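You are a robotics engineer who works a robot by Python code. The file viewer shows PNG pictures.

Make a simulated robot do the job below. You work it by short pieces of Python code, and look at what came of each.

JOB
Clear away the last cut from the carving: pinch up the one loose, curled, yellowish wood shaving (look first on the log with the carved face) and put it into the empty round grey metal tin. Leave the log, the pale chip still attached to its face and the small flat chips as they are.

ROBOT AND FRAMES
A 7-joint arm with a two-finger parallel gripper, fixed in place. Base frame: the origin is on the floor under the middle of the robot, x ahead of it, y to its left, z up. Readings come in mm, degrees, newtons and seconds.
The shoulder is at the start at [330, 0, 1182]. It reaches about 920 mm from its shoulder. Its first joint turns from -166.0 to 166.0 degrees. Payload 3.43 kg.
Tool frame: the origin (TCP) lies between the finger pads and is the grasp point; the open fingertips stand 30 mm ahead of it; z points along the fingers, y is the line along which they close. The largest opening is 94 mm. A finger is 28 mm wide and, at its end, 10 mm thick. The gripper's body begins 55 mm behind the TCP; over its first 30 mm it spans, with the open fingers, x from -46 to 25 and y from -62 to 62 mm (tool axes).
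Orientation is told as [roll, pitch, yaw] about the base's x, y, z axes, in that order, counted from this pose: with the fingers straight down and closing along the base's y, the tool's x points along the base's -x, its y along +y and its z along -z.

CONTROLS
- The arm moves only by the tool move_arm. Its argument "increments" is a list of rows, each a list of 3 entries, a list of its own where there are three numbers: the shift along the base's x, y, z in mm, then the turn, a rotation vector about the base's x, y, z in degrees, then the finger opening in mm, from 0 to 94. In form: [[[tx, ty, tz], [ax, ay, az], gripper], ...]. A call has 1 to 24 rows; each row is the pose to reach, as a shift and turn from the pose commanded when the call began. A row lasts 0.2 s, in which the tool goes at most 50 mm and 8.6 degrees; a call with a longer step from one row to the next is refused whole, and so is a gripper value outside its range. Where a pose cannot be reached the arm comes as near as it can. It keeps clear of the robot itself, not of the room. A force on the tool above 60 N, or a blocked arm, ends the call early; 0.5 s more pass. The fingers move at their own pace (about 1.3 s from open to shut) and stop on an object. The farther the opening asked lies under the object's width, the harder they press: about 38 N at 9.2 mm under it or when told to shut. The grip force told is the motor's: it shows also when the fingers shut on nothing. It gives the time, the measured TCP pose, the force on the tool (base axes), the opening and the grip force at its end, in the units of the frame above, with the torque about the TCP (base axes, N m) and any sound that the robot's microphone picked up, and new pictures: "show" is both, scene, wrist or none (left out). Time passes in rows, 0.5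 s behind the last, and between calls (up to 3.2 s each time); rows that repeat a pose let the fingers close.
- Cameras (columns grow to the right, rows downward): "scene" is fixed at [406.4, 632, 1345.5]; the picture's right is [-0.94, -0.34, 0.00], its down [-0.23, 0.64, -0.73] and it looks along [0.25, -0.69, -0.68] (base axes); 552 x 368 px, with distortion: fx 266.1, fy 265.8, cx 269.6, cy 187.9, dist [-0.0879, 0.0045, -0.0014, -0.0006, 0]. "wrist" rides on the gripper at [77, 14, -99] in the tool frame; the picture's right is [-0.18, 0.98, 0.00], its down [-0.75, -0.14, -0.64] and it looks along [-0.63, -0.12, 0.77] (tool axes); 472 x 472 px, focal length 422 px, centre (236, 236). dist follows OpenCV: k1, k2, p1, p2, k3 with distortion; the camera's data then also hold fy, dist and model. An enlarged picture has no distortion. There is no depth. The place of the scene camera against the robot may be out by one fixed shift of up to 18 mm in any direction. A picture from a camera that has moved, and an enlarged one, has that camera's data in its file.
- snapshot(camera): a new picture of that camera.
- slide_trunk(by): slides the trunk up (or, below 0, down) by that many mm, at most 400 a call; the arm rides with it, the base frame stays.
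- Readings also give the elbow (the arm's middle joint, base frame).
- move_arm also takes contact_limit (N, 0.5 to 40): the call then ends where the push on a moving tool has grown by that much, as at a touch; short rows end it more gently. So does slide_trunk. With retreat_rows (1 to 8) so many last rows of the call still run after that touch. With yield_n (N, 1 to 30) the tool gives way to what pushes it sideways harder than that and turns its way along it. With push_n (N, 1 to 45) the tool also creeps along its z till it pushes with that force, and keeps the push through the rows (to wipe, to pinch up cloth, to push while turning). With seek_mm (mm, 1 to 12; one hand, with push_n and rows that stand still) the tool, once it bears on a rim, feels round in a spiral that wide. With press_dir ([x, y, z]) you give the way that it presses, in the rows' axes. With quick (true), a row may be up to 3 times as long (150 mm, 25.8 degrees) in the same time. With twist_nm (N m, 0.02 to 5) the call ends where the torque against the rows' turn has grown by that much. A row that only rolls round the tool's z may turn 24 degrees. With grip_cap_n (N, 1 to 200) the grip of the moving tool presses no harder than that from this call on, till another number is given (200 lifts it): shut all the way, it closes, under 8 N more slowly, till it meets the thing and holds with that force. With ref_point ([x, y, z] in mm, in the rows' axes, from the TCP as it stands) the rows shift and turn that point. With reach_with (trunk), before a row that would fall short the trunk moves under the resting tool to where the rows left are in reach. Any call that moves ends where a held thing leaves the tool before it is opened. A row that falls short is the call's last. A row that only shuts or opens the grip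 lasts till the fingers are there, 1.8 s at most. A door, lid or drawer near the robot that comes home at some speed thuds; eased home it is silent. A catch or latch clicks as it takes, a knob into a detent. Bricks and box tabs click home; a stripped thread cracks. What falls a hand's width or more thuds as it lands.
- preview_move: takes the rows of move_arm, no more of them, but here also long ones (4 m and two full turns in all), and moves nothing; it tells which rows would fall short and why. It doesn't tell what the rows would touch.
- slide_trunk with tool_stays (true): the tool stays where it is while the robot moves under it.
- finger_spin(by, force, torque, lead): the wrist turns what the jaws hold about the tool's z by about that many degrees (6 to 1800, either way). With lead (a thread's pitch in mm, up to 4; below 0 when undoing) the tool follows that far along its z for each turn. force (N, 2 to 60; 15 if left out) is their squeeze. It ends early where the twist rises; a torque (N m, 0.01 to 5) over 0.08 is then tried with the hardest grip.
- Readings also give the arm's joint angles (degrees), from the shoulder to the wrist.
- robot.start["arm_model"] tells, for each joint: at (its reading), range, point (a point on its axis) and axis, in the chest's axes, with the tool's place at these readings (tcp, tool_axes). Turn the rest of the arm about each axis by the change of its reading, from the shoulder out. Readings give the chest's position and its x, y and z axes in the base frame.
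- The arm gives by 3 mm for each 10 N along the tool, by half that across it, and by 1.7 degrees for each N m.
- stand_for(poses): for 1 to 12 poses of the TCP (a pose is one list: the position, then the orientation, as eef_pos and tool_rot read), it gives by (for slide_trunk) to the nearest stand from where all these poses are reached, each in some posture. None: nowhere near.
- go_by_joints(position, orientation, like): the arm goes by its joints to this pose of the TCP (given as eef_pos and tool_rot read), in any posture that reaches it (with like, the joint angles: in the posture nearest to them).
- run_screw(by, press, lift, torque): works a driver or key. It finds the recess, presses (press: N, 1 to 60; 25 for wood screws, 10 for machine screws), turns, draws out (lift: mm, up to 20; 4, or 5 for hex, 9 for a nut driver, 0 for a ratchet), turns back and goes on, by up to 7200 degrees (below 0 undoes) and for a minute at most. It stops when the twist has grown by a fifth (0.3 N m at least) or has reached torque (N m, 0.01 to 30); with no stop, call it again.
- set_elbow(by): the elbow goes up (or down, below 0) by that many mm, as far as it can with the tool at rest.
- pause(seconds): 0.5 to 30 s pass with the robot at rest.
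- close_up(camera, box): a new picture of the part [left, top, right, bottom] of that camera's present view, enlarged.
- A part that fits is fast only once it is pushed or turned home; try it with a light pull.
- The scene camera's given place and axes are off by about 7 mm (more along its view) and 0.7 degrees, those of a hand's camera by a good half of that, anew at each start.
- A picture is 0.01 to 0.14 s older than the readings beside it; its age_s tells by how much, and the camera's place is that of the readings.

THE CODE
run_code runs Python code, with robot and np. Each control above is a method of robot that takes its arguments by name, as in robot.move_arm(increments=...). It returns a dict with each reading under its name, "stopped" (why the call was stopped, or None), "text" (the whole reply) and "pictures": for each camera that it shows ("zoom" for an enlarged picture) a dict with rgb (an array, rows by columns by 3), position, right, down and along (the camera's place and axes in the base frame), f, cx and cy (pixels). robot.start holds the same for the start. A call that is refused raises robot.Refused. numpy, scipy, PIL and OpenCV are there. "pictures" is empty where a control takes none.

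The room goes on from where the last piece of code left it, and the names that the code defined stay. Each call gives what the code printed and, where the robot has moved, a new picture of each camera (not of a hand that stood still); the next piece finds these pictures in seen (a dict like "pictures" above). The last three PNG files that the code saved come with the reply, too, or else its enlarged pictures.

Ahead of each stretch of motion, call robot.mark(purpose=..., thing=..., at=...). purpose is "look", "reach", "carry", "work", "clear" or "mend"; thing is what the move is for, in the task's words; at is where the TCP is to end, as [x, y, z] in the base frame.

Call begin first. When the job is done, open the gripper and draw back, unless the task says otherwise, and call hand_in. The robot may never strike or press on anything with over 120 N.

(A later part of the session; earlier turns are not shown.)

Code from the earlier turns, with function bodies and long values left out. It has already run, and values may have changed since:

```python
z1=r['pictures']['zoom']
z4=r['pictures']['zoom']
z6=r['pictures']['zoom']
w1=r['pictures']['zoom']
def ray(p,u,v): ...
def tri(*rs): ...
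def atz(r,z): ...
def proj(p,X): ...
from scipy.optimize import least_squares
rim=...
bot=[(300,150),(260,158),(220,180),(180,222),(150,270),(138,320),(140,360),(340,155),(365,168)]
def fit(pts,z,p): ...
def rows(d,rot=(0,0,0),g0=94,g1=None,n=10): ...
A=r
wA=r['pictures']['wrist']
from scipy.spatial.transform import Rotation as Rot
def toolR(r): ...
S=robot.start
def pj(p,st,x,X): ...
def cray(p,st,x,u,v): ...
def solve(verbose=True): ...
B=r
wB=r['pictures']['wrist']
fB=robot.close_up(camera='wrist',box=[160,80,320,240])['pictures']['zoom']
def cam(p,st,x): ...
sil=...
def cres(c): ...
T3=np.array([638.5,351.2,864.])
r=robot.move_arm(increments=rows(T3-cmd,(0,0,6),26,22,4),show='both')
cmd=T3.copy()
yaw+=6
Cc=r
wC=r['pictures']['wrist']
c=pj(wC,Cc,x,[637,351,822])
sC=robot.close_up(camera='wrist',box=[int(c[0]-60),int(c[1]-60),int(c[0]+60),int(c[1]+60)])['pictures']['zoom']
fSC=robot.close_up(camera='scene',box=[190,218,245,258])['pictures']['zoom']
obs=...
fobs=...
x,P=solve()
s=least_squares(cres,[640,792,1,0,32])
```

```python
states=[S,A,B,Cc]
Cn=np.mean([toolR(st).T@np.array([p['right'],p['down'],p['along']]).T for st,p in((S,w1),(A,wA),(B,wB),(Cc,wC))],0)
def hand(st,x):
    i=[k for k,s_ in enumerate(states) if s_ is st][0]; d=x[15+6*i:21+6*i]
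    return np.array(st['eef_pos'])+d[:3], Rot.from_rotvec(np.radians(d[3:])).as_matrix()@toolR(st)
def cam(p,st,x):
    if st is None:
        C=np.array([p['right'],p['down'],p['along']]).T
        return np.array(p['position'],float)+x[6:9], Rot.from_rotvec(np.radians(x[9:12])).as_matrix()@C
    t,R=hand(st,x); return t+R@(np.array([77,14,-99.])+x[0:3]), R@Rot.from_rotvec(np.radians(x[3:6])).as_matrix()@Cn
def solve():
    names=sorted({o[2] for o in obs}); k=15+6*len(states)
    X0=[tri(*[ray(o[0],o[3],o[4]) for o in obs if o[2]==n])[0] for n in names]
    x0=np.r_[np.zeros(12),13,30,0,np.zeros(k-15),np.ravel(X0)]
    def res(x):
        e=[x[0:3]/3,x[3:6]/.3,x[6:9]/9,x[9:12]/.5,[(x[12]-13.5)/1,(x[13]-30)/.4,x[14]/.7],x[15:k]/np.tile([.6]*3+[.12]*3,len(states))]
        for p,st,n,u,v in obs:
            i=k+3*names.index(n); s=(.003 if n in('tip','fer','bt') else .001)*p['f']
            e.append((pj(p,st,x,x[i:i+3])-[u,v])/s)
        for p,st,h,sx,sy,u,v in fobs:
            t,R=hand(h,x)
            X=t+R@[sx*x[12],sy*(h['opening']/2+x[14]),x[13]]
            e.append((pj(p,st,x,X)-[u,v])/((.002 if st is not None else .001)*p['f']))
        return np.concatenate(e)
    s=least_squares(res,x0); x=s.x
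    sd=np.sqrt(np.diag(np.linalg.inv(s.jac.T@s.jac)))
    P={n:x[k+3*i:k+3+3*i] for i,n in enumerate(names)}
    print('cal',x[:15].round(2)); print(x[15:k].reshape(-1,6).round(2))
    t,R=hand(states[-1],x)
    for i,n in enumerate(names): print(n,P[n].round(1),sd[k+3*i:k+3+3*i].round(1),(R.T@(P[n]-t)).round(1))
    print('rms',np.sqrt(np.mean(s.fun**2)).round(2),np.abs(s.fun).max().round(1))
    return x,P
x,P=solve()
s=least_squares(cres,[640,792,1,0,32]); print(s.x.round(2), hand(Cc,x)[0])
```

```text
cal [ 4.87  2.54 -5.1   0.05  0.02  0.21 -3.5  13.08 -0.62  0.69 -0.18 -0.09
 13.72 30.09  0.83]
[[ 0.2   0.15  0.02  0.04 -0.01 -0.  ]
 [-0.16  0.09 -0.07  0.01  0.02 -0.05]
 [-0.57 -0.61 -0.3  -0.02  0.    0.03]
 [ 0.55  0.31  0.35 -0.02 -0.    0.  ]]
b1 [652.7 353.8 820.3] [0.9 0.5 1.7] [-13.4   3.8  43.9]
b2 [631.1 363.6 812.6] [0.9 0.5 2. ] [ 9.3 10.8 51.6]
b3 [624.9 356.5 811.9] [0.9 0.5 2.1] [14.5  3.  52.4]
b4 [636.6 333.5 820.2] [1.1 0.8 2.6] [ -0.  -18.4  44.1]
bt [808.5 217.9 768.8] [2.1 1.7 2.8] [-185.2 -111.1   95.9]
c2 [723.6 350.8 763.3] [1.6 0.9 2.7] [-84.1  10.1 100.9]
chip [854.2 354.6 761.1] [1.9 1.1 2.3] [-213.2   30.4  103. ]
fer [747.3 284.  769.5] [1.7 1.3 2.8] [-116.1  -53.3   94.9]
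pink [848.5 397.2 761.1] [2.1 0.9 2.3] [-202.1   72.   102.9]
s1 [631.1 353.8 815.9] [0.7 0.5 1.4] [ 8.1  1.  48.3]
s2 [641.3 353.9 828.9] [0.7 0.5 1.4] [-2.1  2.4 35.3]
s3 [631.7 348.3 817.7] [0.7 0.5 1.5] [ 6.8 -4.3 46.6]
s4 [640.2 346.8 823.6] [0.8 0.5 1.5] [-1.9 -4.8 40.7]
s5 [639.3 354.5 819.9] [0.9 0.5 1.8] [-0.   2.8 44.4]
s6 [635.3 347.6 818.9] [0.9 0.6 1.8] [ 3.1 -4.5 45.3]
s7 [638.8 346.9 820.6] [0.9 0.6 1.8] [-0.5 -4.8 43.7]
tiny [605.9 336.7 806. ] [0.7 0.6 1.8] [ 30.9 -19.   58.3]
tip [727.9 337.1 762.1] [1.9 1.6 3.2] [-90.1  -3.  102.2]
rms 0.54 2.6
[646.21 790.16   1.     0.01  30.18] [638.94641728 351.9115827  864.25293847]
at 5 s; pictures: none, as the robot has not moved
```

```python
T4=cmd+[-0.5,-0.9,-13]
robot.mark(purpose='reach',thing='curled yellowish wood shaving',at=list(T4))
r=robot.move_arm(increments=rows(T4-cmd,(0,0,0),22,22,4),contact_limit=3,show='both'); print(r['text'], r['stopped']); cmd=T4.copy()
D=r; wD=r['pictures']['wrist']
sD=robot.close_up(camera='wrist',box=[165,110,295,240])['pictures']['zoom']
fSD=robot.close_up(camera='scene',box=[190,218,245,258])['pictures']['zoom']
```

```text
time_s: 7.1
eef_pos: [637.7, 351.5, 850.5]
tool_rot: [-0.2, -0.1, -6.8]
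wrist_force: [-0.1, -0.6, -0.6]
moment: [0.06, 0.0, -0.01]
opening: 22.8
finger_force: 0.0
joint angles: [-0.5, 85.8, -105.3, 94.4, -95.6, 75.3, -77.0]
elbow: [701.7, 36.9, 1146.7]
joints allow a turn about the tool's z of: [250.0, -90.0]
trunk travel left (down, up): [-377.0, 233.0]
chest position: [331.1, 0.3, 1182.2]
chest axes: [[1.0, 0.0, -0.0002], [0.0, 1.0, -0.0001], [0.0002, 0.0001, 1.0]]
stopped in row 4: the force on the tool changed by as much as was asked; the commanded pose now lies on the row's line, as far along as the tool got stopped in row 4: the force on the tool changed by as much as was asked; the commanded pose now lies on the row's line, as far along as the tool got
at 7 s; pictures: scene, wrist, 036_zoom.png, 037_zoom.png
```

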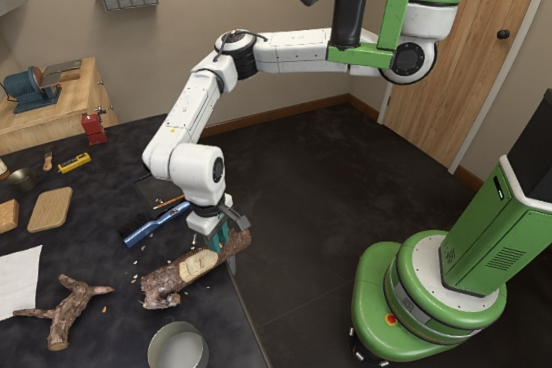

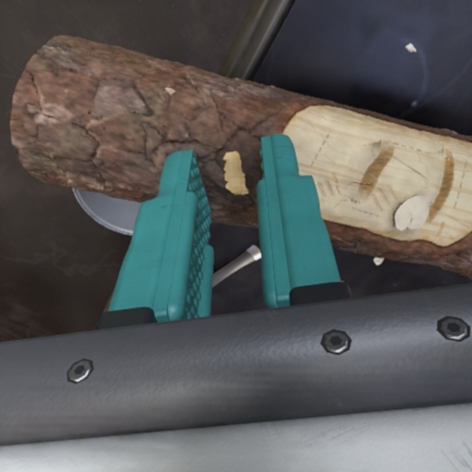

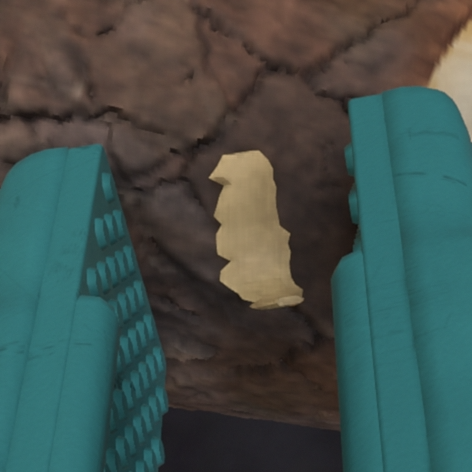

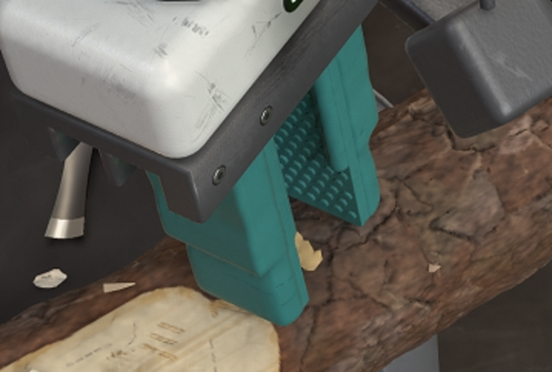

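```python
robot.mark(purpose='reach',thing='curled yellowish wood shaving',at=list(cmd+[0,0,0.7]))
r=robot.move_arm(increments=[[[0,0,0.7],[0,0,0],19],[[0,0,0.7],[0,0,0],0]],grip_cap_n=6,show='both'); print(r['text']); cmd=cmd+[0,0,.7]
E=r
sE=robot.close_up(camera='wrist',box=[165,110,295,240])['pictures']['zoom']
fSE=robot.close_up(camera='scene',box=[190,218,245,258])['pictures']['zoom']
```

```text
time_s: 9.5
eef_pos: [639.6, 350.1, 851.5]
tool_rot: [0.0, 0.1, -6.8]
wrist_force: [0.2, -0.2, -0.5]
moment: [0.02, 0.01, -0.03]
opening: 6.0
finger_force: 8.1
joint angles: [-0.3, 85.8, -105.2, 94.3, -95.4, 75.2, -77.3]
elbow: [700.2, 40.5, 1143.2]
joints allow a turn about the tool's z of: [250.0, -90.0]
trunk travel left (down, up): [-377.0, 233.0]
chest position: [331.1, 0.3, 1182.2]
chest axes: [[1.0, 0.0, -0.0002], [0.0, 1.0, -0.0001], [0.0002, 0.0001, 1.0]]
at 10 s; pictures: scene, wrist, 040_zoom.png, 041_zoom.png
```

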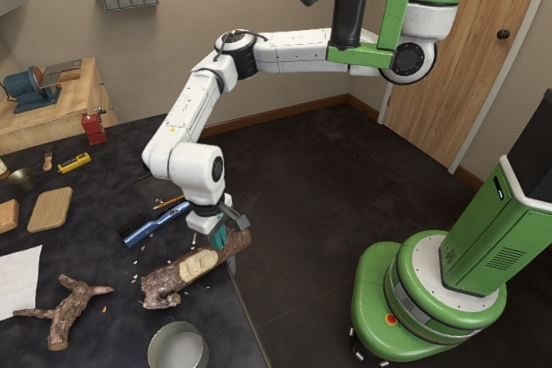

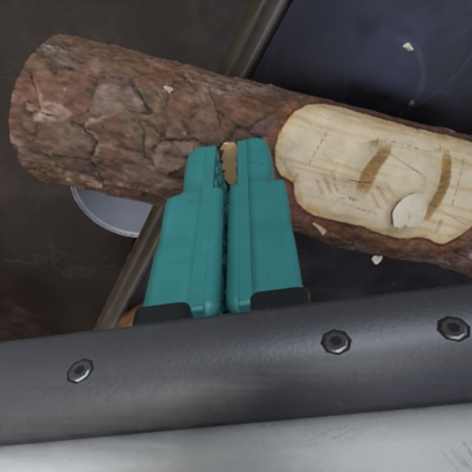

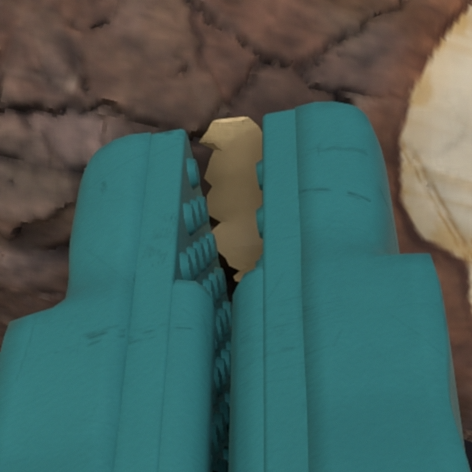

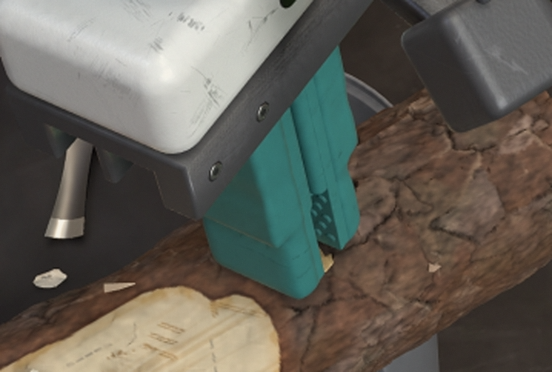

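```python
def fit2(pts,z,p,st):
    Q=np.array([atz(cray(p,st,x,*q),z)[:2] for q in pts])
    s=least_squares(lambda c:np.linalg.norm(Q-c[:2],axis=1)-c[2],[*Q.mean(0),50])
    return s.x.round(1),np.abs(s.fun).max().round(1)
print('bottom',fit2(bot,762,z6,None))
for z in (815,820,825,830): print(z,fit2(rim,z,z6,None))
tin=fit2(bot,762,z6,None)[0][:2]
T5=np.array([tin[0],tin[1],885.])
def bez(Q,n,g):
    out=[]
    for i in range(1,n+1):
        t=i/n; s=t*t*(3-2*t)
        p=(1-s)**3*Q[0]+3*s*(1-s)**2*Q[1]+3*s*s*(1-s)*Q[2]+s**3*Q[3]
        out.append([[float(v) for v in p-Q[0]],[0,0,0],g])
    return out
R5=bez([cmd,cmd+[0,0,90],T5+[0,0,45],T5],14,0)
print(np.array([q[0] for q in R5]).round(1))
print(robot.preview_move(increments=R5)['text'])
```

```text
bottom (array([608.5, 581.9,  49.2]), np.float64(0.7))
815 (array([611.7, 580.9,  49.8]), np.float64(0.8))
820 (array([609.7, 581.5,  49.4]), np.float64(0.7))
825 (array([607.8, 582.1,  48.9]), np.float64(0.7))
830 (array([605.8, 582.7,  48.4]), np.float64(0.7))
[[ -0.    0.1   3.9]
 [ -0.3   2.1  14. ]
 [ -1.1   8.9  27.7]
 [ -3.   23.7  42.1]
 [ -6.1  47.6  54.5]
 [-10.1  79.4  63.2]
 [-14.8 115.8  67.3]
 [-19.4 152.2  66.8]
 [-23.4 184.   62.5]
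 [-26.5 207.9  55.6]
 [-28.4 222.7  47.7]
 [-29.2 229.5  40.5]
 [-29.5 231.5  35.2]
 [-29.5 231.6  33.3]]
every row is in reach
at 10 s; pictures: scene, wrist
```

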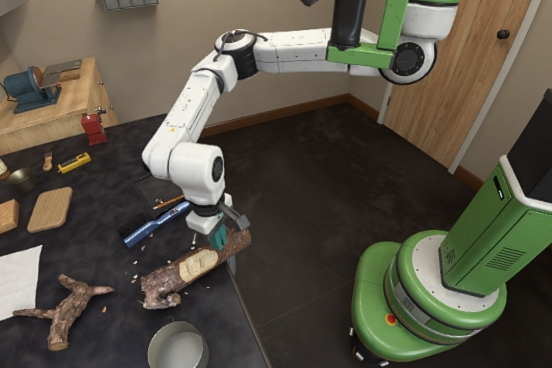

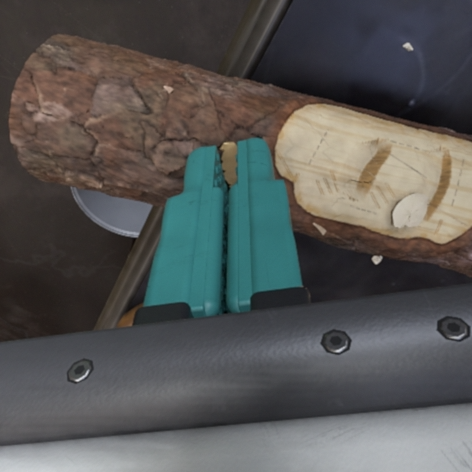

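```python
robot.mark(purpose='carry',thing='curled yellowish wood shaving',at=[float(v) for v in T5])
r=robot.move_arm(increments=R5,show='both'); print(r['text']); cmd=T5.copy()
F=r; wF=r['pictures']['wrist']
sF=robot.close_up(camera='wrist',box=[165,110,295,240])['pictures']['zoom']
fSF=robot.close_up(camera='scene',box=[100,215,300,368])['pictures']['zoom']
```

```text
time_s: 12.8
eef_pos: [608.0, 581.1, 885.2]
tool_rot: [0.0, 0.1, -6.8]
wrist_force: [0.7, -0.8, 0.3]
moment: [0.01, 0.04, 0.02]
opening: 6.0
finger_force: 7.9
joint angles: [-37.9, 85.1, -98.9, 45.3, -87.1, 80.2, -89.9]
elbow: [597.7, 255.3, 1145.5]
joints allow a turn about the tool's z of: [260.0, -80.0]
trunk travel left (down, up): [-377.0, 233.0]
chest position: [331.1, 0.4, 1182.2]
chest axes: [[1.0, 0.0001, -0.0002], [-0.0001, 1.0, -0.0002], [0.0002, 0.0002, 1.0]]
at 13 s; pictures: scene, wrist, 046_zoom.png, 047_zoom.png
```

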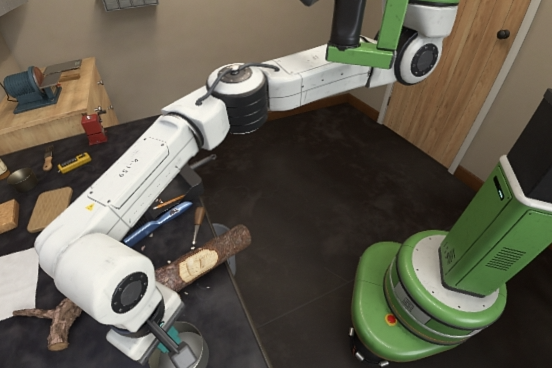

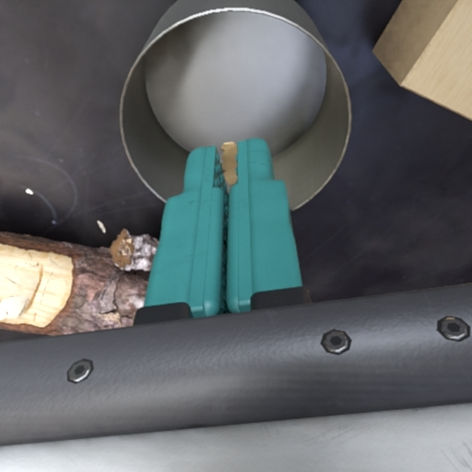

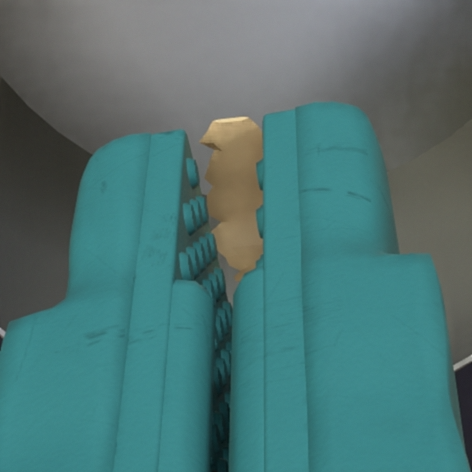

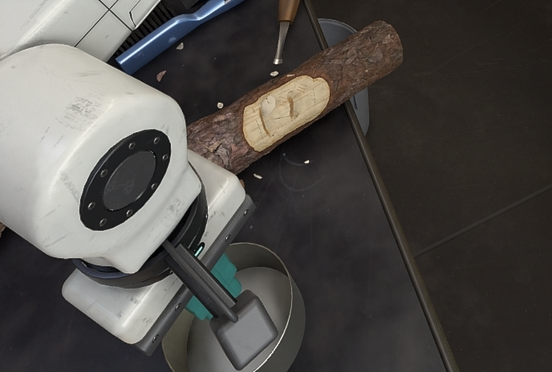

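```python
rimF=[(236,9),(190,17),(150,44),(128,78),(121,115),(130,160),(155,192),(280,17),(320,44),(343,78),(351,115),(342,158),(318,192)]
botF=[(146,85),(152,110),(170,138),(327,80),(320,110),(300,138),(152,50),(321,50)]
for z in (815,820,825,830): print(z,fit2(rimF,z,wF,None) if False else '',end=' ')
def crayF(u,v):
    R=toolR(F); o=np.array(F['eef_pos'])+R@(np.array([77,14,-99.])+x[0:3]); C=R@Rot.from_rotvec(np.radians(x[3:6])).as_matrix()@Cn
    d=C@np.array([(u-236)/421.6,(v-236)/421.6,1]); return o,d/np.linalg.norm(d)
def fit3(pts,z):
    Q=np.array([atz(crayF(*q),z)[:2] for q in pts])
    s=least_squares(lambda c:np.linalg.norm(Q-c[:2],axis=1)-c[2],[*Q.mean(0),50]); return s.x.round(1),np.abs(s.fun).max().round(1)
print()
for z in (815,820,825,830): print('rim',z,fit3(rimF,z))
for z in (755,760,765,770): print('floor',z,fit3(botF,z))
print('block foot',atz(crayF(374,51),760))
for z in (790,800,810,820,830): print(z,atz(crayF(401,86),z),atz(crayF(471,120),z))
```

```text
815  820  825  830  
rim 815 (array([611. , 580.6,  50.9]), np.float64(0.4))
rim 820 (array([608.7, 581.4,  49.4]), np.float64(0.4))
rim 825 (array([606.3, 582.2,  48. ]), np.float64(0.3))
rim 830 (array([604. , 582.9,  46.5]), np.float64(0.3))
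floor 755 (array([612.8, 580.1,  49.9]), np.float64(0.9))
floor 760 (array([611.1, 580.6,  48.8]), np.float64(0.9))
floor 765 (array([609.3, 581.2,  47.7]), np.float64(0.9))
floor 770 (array([607.5, 581.8,  46.7]), np.float64(0.8))
block foot [613.6 654.9 760. ]
790 [622.5 659.3 790. ] [650.6 691.6 790. ]
800 [617.8 656.7 800. ] [644.5 687.3 800. ]
810 [613.1 654.  810. ] [638.4 683.1 810. ]
820 [608.4 651.4 820. ] [632.3 678.9 820. ]
830 [603.7 648.8 830. ] [626.2 674.6 830. ]
at 13 s; pictures: none, as the robot has not moved
```

```python
T6=cmd+[0.5,0,-82]
robot.mark(purpose='carry',thing='curled yellowish wood shaving',at=[float(v) for v in T6])
r=robot.move_arm(increments=rows(T6-cmd,(0,0,0),0,0,7),show='wrist'); print(r['text']); cmd=T6.copy()
if r['stopped'] is None and abs(r['wrist_force'][2])<3:
    robot.mark(purpose='clear',thing='curled yellowish wood shaving',at=[float(v) for v in T6])
    r=robot.move_arm(increments=[[[0,0,0],[0,0,0],26]],show='wrist'); print(r['text'])
sG=robot.close_up(camera='wrist',box=[165,90,295,220])['pictures']['zoom']
```

```text
time_s: 14.5
eef_pos: [609.6, 582.0, 803.6]
tool_rot: [0.0, 0.2, -6.8]
wrist_force: [0.1, -0.6, -0.5]
moment: [0.03, 0.01, -0.03]
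opening: 6.0
finger_force: 8.1
joint angles: [-41.0, 78.0, -100.6, 37.4, -88.9, 74.0, -93.8]
elbow: [579.6, 265.3, 1097.6]
joints allow a turn about the tool's z of: [260.0, -70.0]
trunk travel left (down, up): [-377.0, 233.0]
chest position: [331.1, 0.4, 1182.2]
chest axes: [[1.0, 0.0, -0.0002], [0.0, 1.0, -0.0002], [0.0002, 0.0002, 1.0]]
time_s: 15.4
eef_pos: [609.7, 582.1, 803.2]
tool_rot: [0.0, 0.2, -6.8]
wrist_force: [-0.2, -0.2, 0.0]
mean force: [0.0, -0.02, -0.06]
moment: [0.04, 0.02, 0.0]
opening: 26.1
finger_force: 0.1
joint angles: [-41.1, 77.9, -100.6, 37.3, -88.9, 74.0, -93.9]
elbow: [576.9, 265.1, 1095.8]
joints allow a turn about the tool's z of: [260.0, -70.0]
trunk travel left (down, up): [-377.0, 233.0]
chest position: [331.1, 0.4, 1182.2]
chest axes: [[1.0, 0.0, -0.0002], [0.0, 1.0, -0.0002], [0.0002, 0.0002, 1.0]]
at 15 s; pictures: scene, wrist, 051_zoom.png
```

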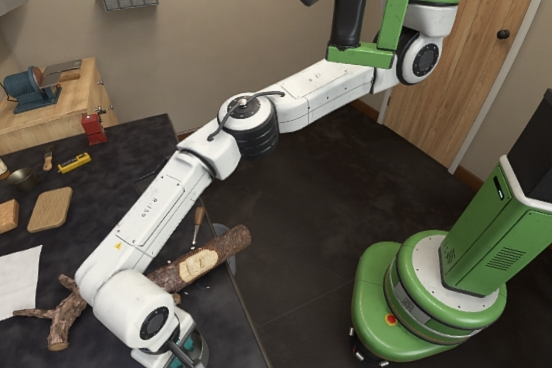

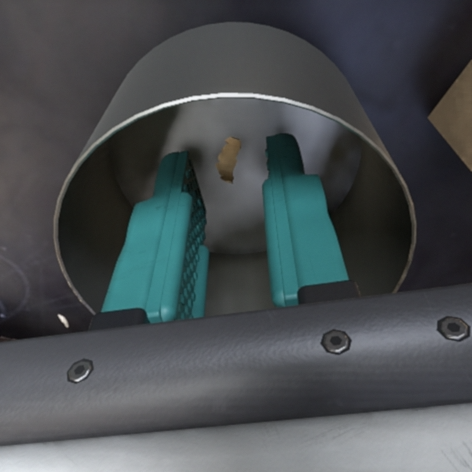

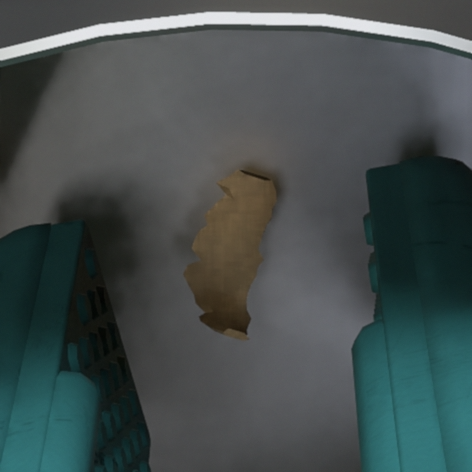

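```python
T7=cmd+[0,0,170]
R7=rows(T7-cmd,(0,0,0),26,26,9)
for q in R7:
    q[2]=26 if q[0][2]<110 else float(min(94,26+(q[0][2]-100)*1.1))
print(robot.preview_move(increments=R7)['text'])
robot.mark(purpose='clear',thing='round grey metal tin',at=[float(v) for v in T7])
r=robot.move_arm(increments=R7,show='both'); print(r['text']); cmd=T7.copy()
a=robot.close_up(camera='wrist',box=[130,0,340,180])['pictures']['zoom']
b=robot.close_up(camera='scene',box=[130,210,260,320])['pictures']['zoom']
c=robot.close_up(camera='scene',box=[135,305,235,368])['pictures']['zoom']
```

```text
every row is in reach
time_s: 17.8
eef_pos: [610.0, 580.7, 970.5]
tool_rot: [-0.1, -0.1, -7.1]
wrist_force: [-0.2, 0.3, 0.4]
moment: [-0.02, 0.01, -0.01]
opening: 93.7
finger_force: 0.0
joint angles: [-36.5, 92.2, -96.4, 48.5, -84.1, 86.8, -88.1]
elbow: [608.4, 247.7, 1191.6]
joints allow a turn about the tool's z of: [260.0, -80.0]
the upper arm leant on something, up to 44 N
trunk travel left (down, up): [-377.0, 233.0]
chest position: [331.1, 0.4, 1182.2]
chest axes: [[1.0, 0.0, -0.0002], [0.0, 1.0, -0.0002], [0.0002, 0.0002, 1.0]]
hardest press of base, trunk or arm so far: 43 N
at 18 s; hardest press of base, trunk or arm so far: 43 N; pictures: scene, wrist, 055_zoom.png, 056_zoom.png, 057_zoom.png
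```

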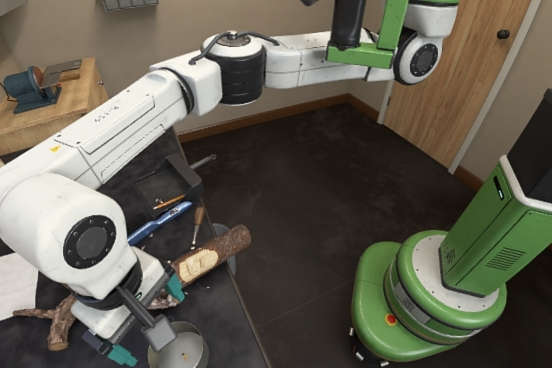

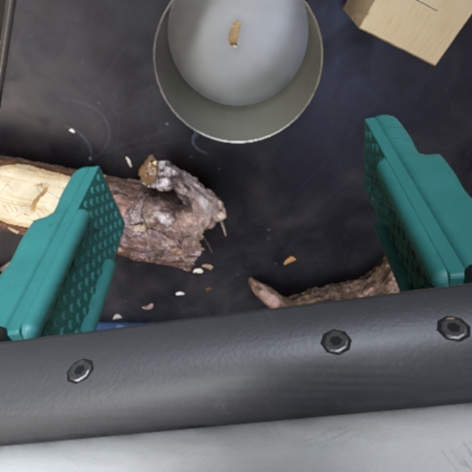

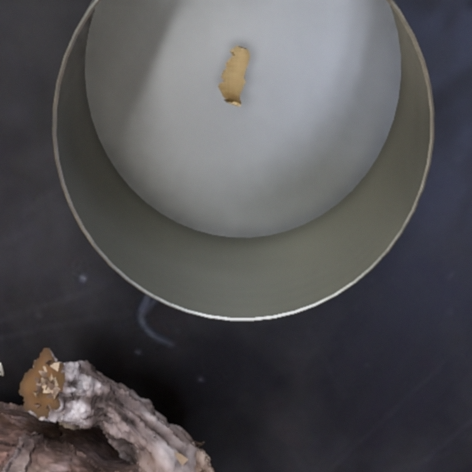

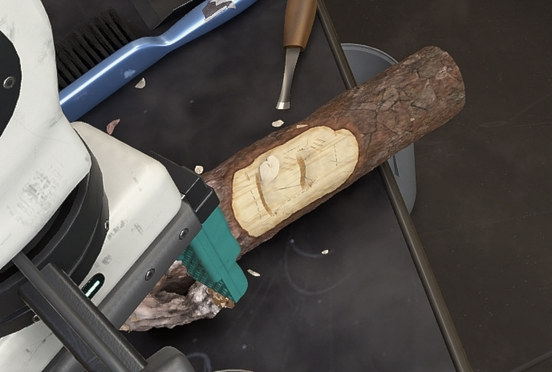

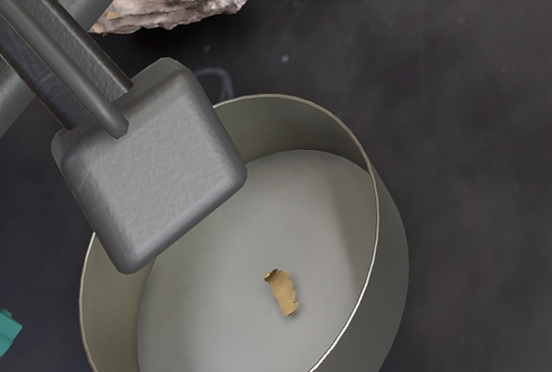

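```python
r=robot.pause(seconds=0.5); print(r['text'])
a=robot.close_up(camera='scene',box=[290,0,460,110])['pictures']['zoom']
b=robot.close_up(camera='scene',box=[130,0,340,140])['pictures']['zoom']
```

```text
time_s: 18.3
eef_pos: [610.1, 580.7, 970.5]
tool_rot: [-0.1, -0.1, -7.1]
wrist_force: [0.1, -0.1, 0.8]
mean force: [0.09, -0.12, 0.09]
moment: [-0.02, 0.01, -0.02]
opening: 93.7
finger_force: 0.1
joint angles: [-36.5, 92.2, -96.4, 48.5, -84.2, 86.8, -88.1]
elbow: [608.4, 247.7, 1191.6]
the upper arm leant on something, up to 26 N
trunk travel left (down, up): [-377.0, 233.0]
chest position: [331.1, 0.4, 1182.2]
chest axes: [[1.0, 0.0, -0.0002], [0.0, 1.0, -0.0002], [0.0002, 0.0002, 1.0]]
hardest press of base, trunk or arm so far: 43 N
at 18 s; hardest press of base, trunk or arm so far: 43 N; pictures: scene, wrist, 060_zoom.png, 061_zoom.png
```

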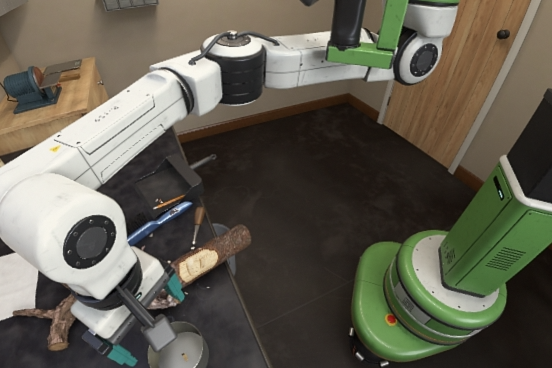

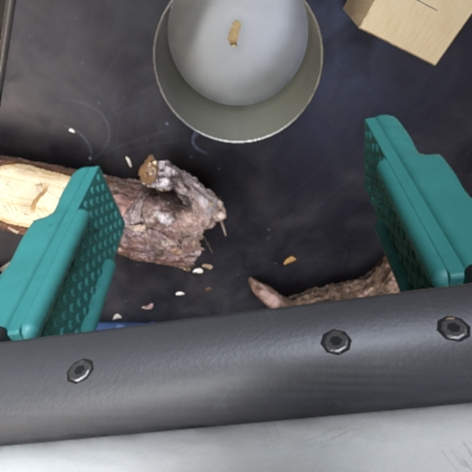

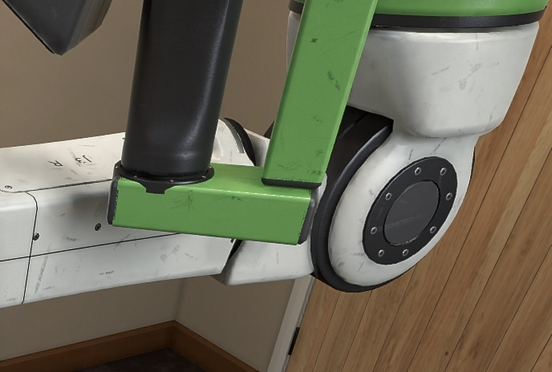

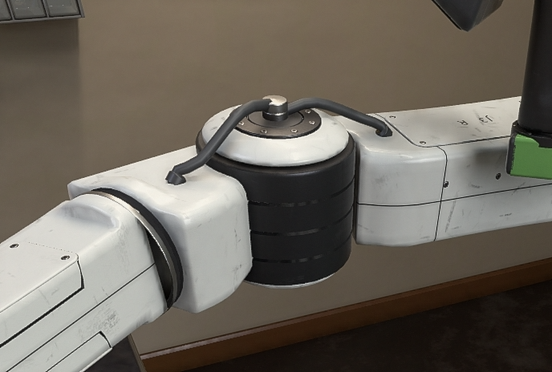

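```python
T8=cmd+[5,-90,-20]
robot.mark(purpose='mend',thing='upper arm off the robot\'s own bracket',at=[float(v) for v in T8])
r=robot.move_arm(increments=rows(T8-cmd,(0,0,0),94,94,6)); print(r['text']); cmd=T8.copy()
r=robot.pause(seconds=0.5); print(r['text'])
a=robot.close_up(camera='scene',box=[290,0,460,110])['pictures']['zoom']
b=robot.close_up(camera='scene',box=[130,210,260,320])['pictures']['zoom']
c=robot.close_up(camera='scene',box=[135,305,235,368])['pictures']['zoom']
```

```text
time_s: 20.0
eef_pos: [614.1, 491.7, 952.3]
tool_rot: [0.1, -0.2, -7.1]
wrist_force: [0.0, 0.3, 0.2]
moment: [-0.03, -0.02, -0.01]
opening: 93.7
finger_force: 0.1
joint angles: [-20.8, 92.3, -97.2, 73.6, -85.9, 83.6, -78.8]
elbow: [663.9, 166.7, 1190.4]
joints allow a turn about the tool's z of: [250.0, -90.0]
the upper arm leant on something, up to 26 N
trunk travel left (down, up): [-377.0, 233.0]
chest position: [331.1, 0.4, 1182.2]
chest axes: [[1.0, 0.0, -0.0002], [0.0, 1.0, -0.0001], [0.0002, 0.0001, 1.0]]
hardest press of base, trunk or arm so far: 43 N
time_s: 20.5
eef_pos: [614.2, 491.6, 952.3]
tool_rot: [0.0, -0.1, -7.1]
wrist_force: [1.0, 0.0, -0.4]
mean force: [0.18, -0.15, -0.16]
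moment: [-0.02, 0.02, -0.01]
opening: 93.7
finger_force: 0.1
joint angles: [-20.9, 92.3, -97.3, 73.6, -85.9, 83.7, -78.8]
elbow: [663.9, 166.7, 1190.4]
trunk travel left (down, up): [-377.0, 233.0]
chest position: [331.1, 0.3, 1182.2]
chest axes: [[1.0, 0.0, -0.0002], [0.0, 1.0, -0.0001], [0.0002, 0.0001, 1.0]]
hardest press of base, trunk or arm so far: 43 N
at 20 s; hardest press of base, trunk or arm so far: 43 N; pictures: scene, wrist, 065_zoom.png, 066_zoom.png, 067_zoom.png
```

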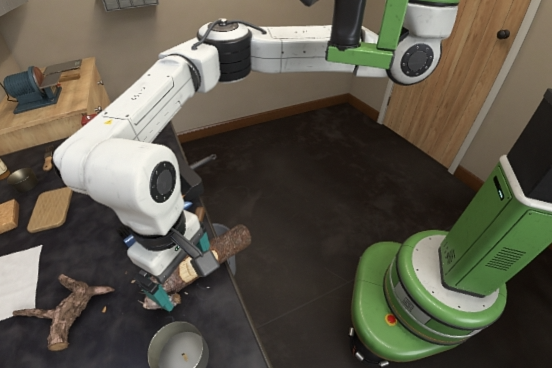

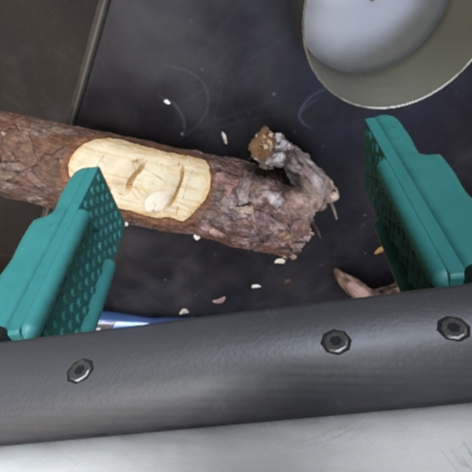

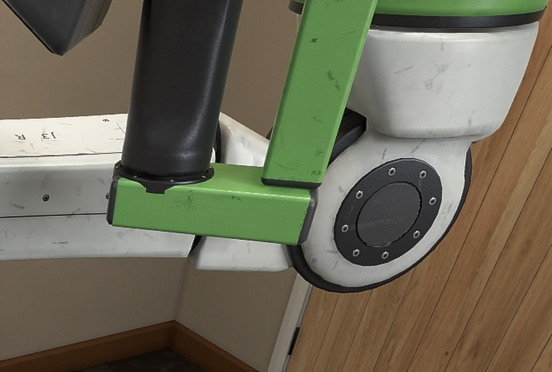

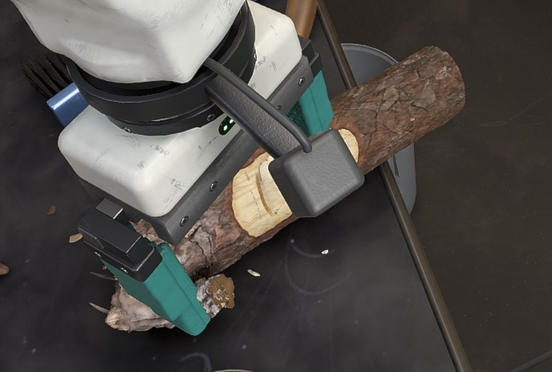

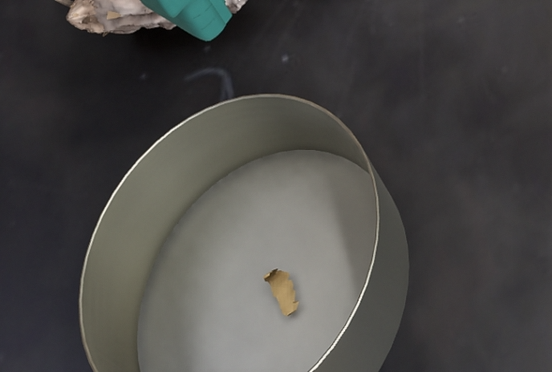

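Request:
hand_in()

```text
Handed in.
```

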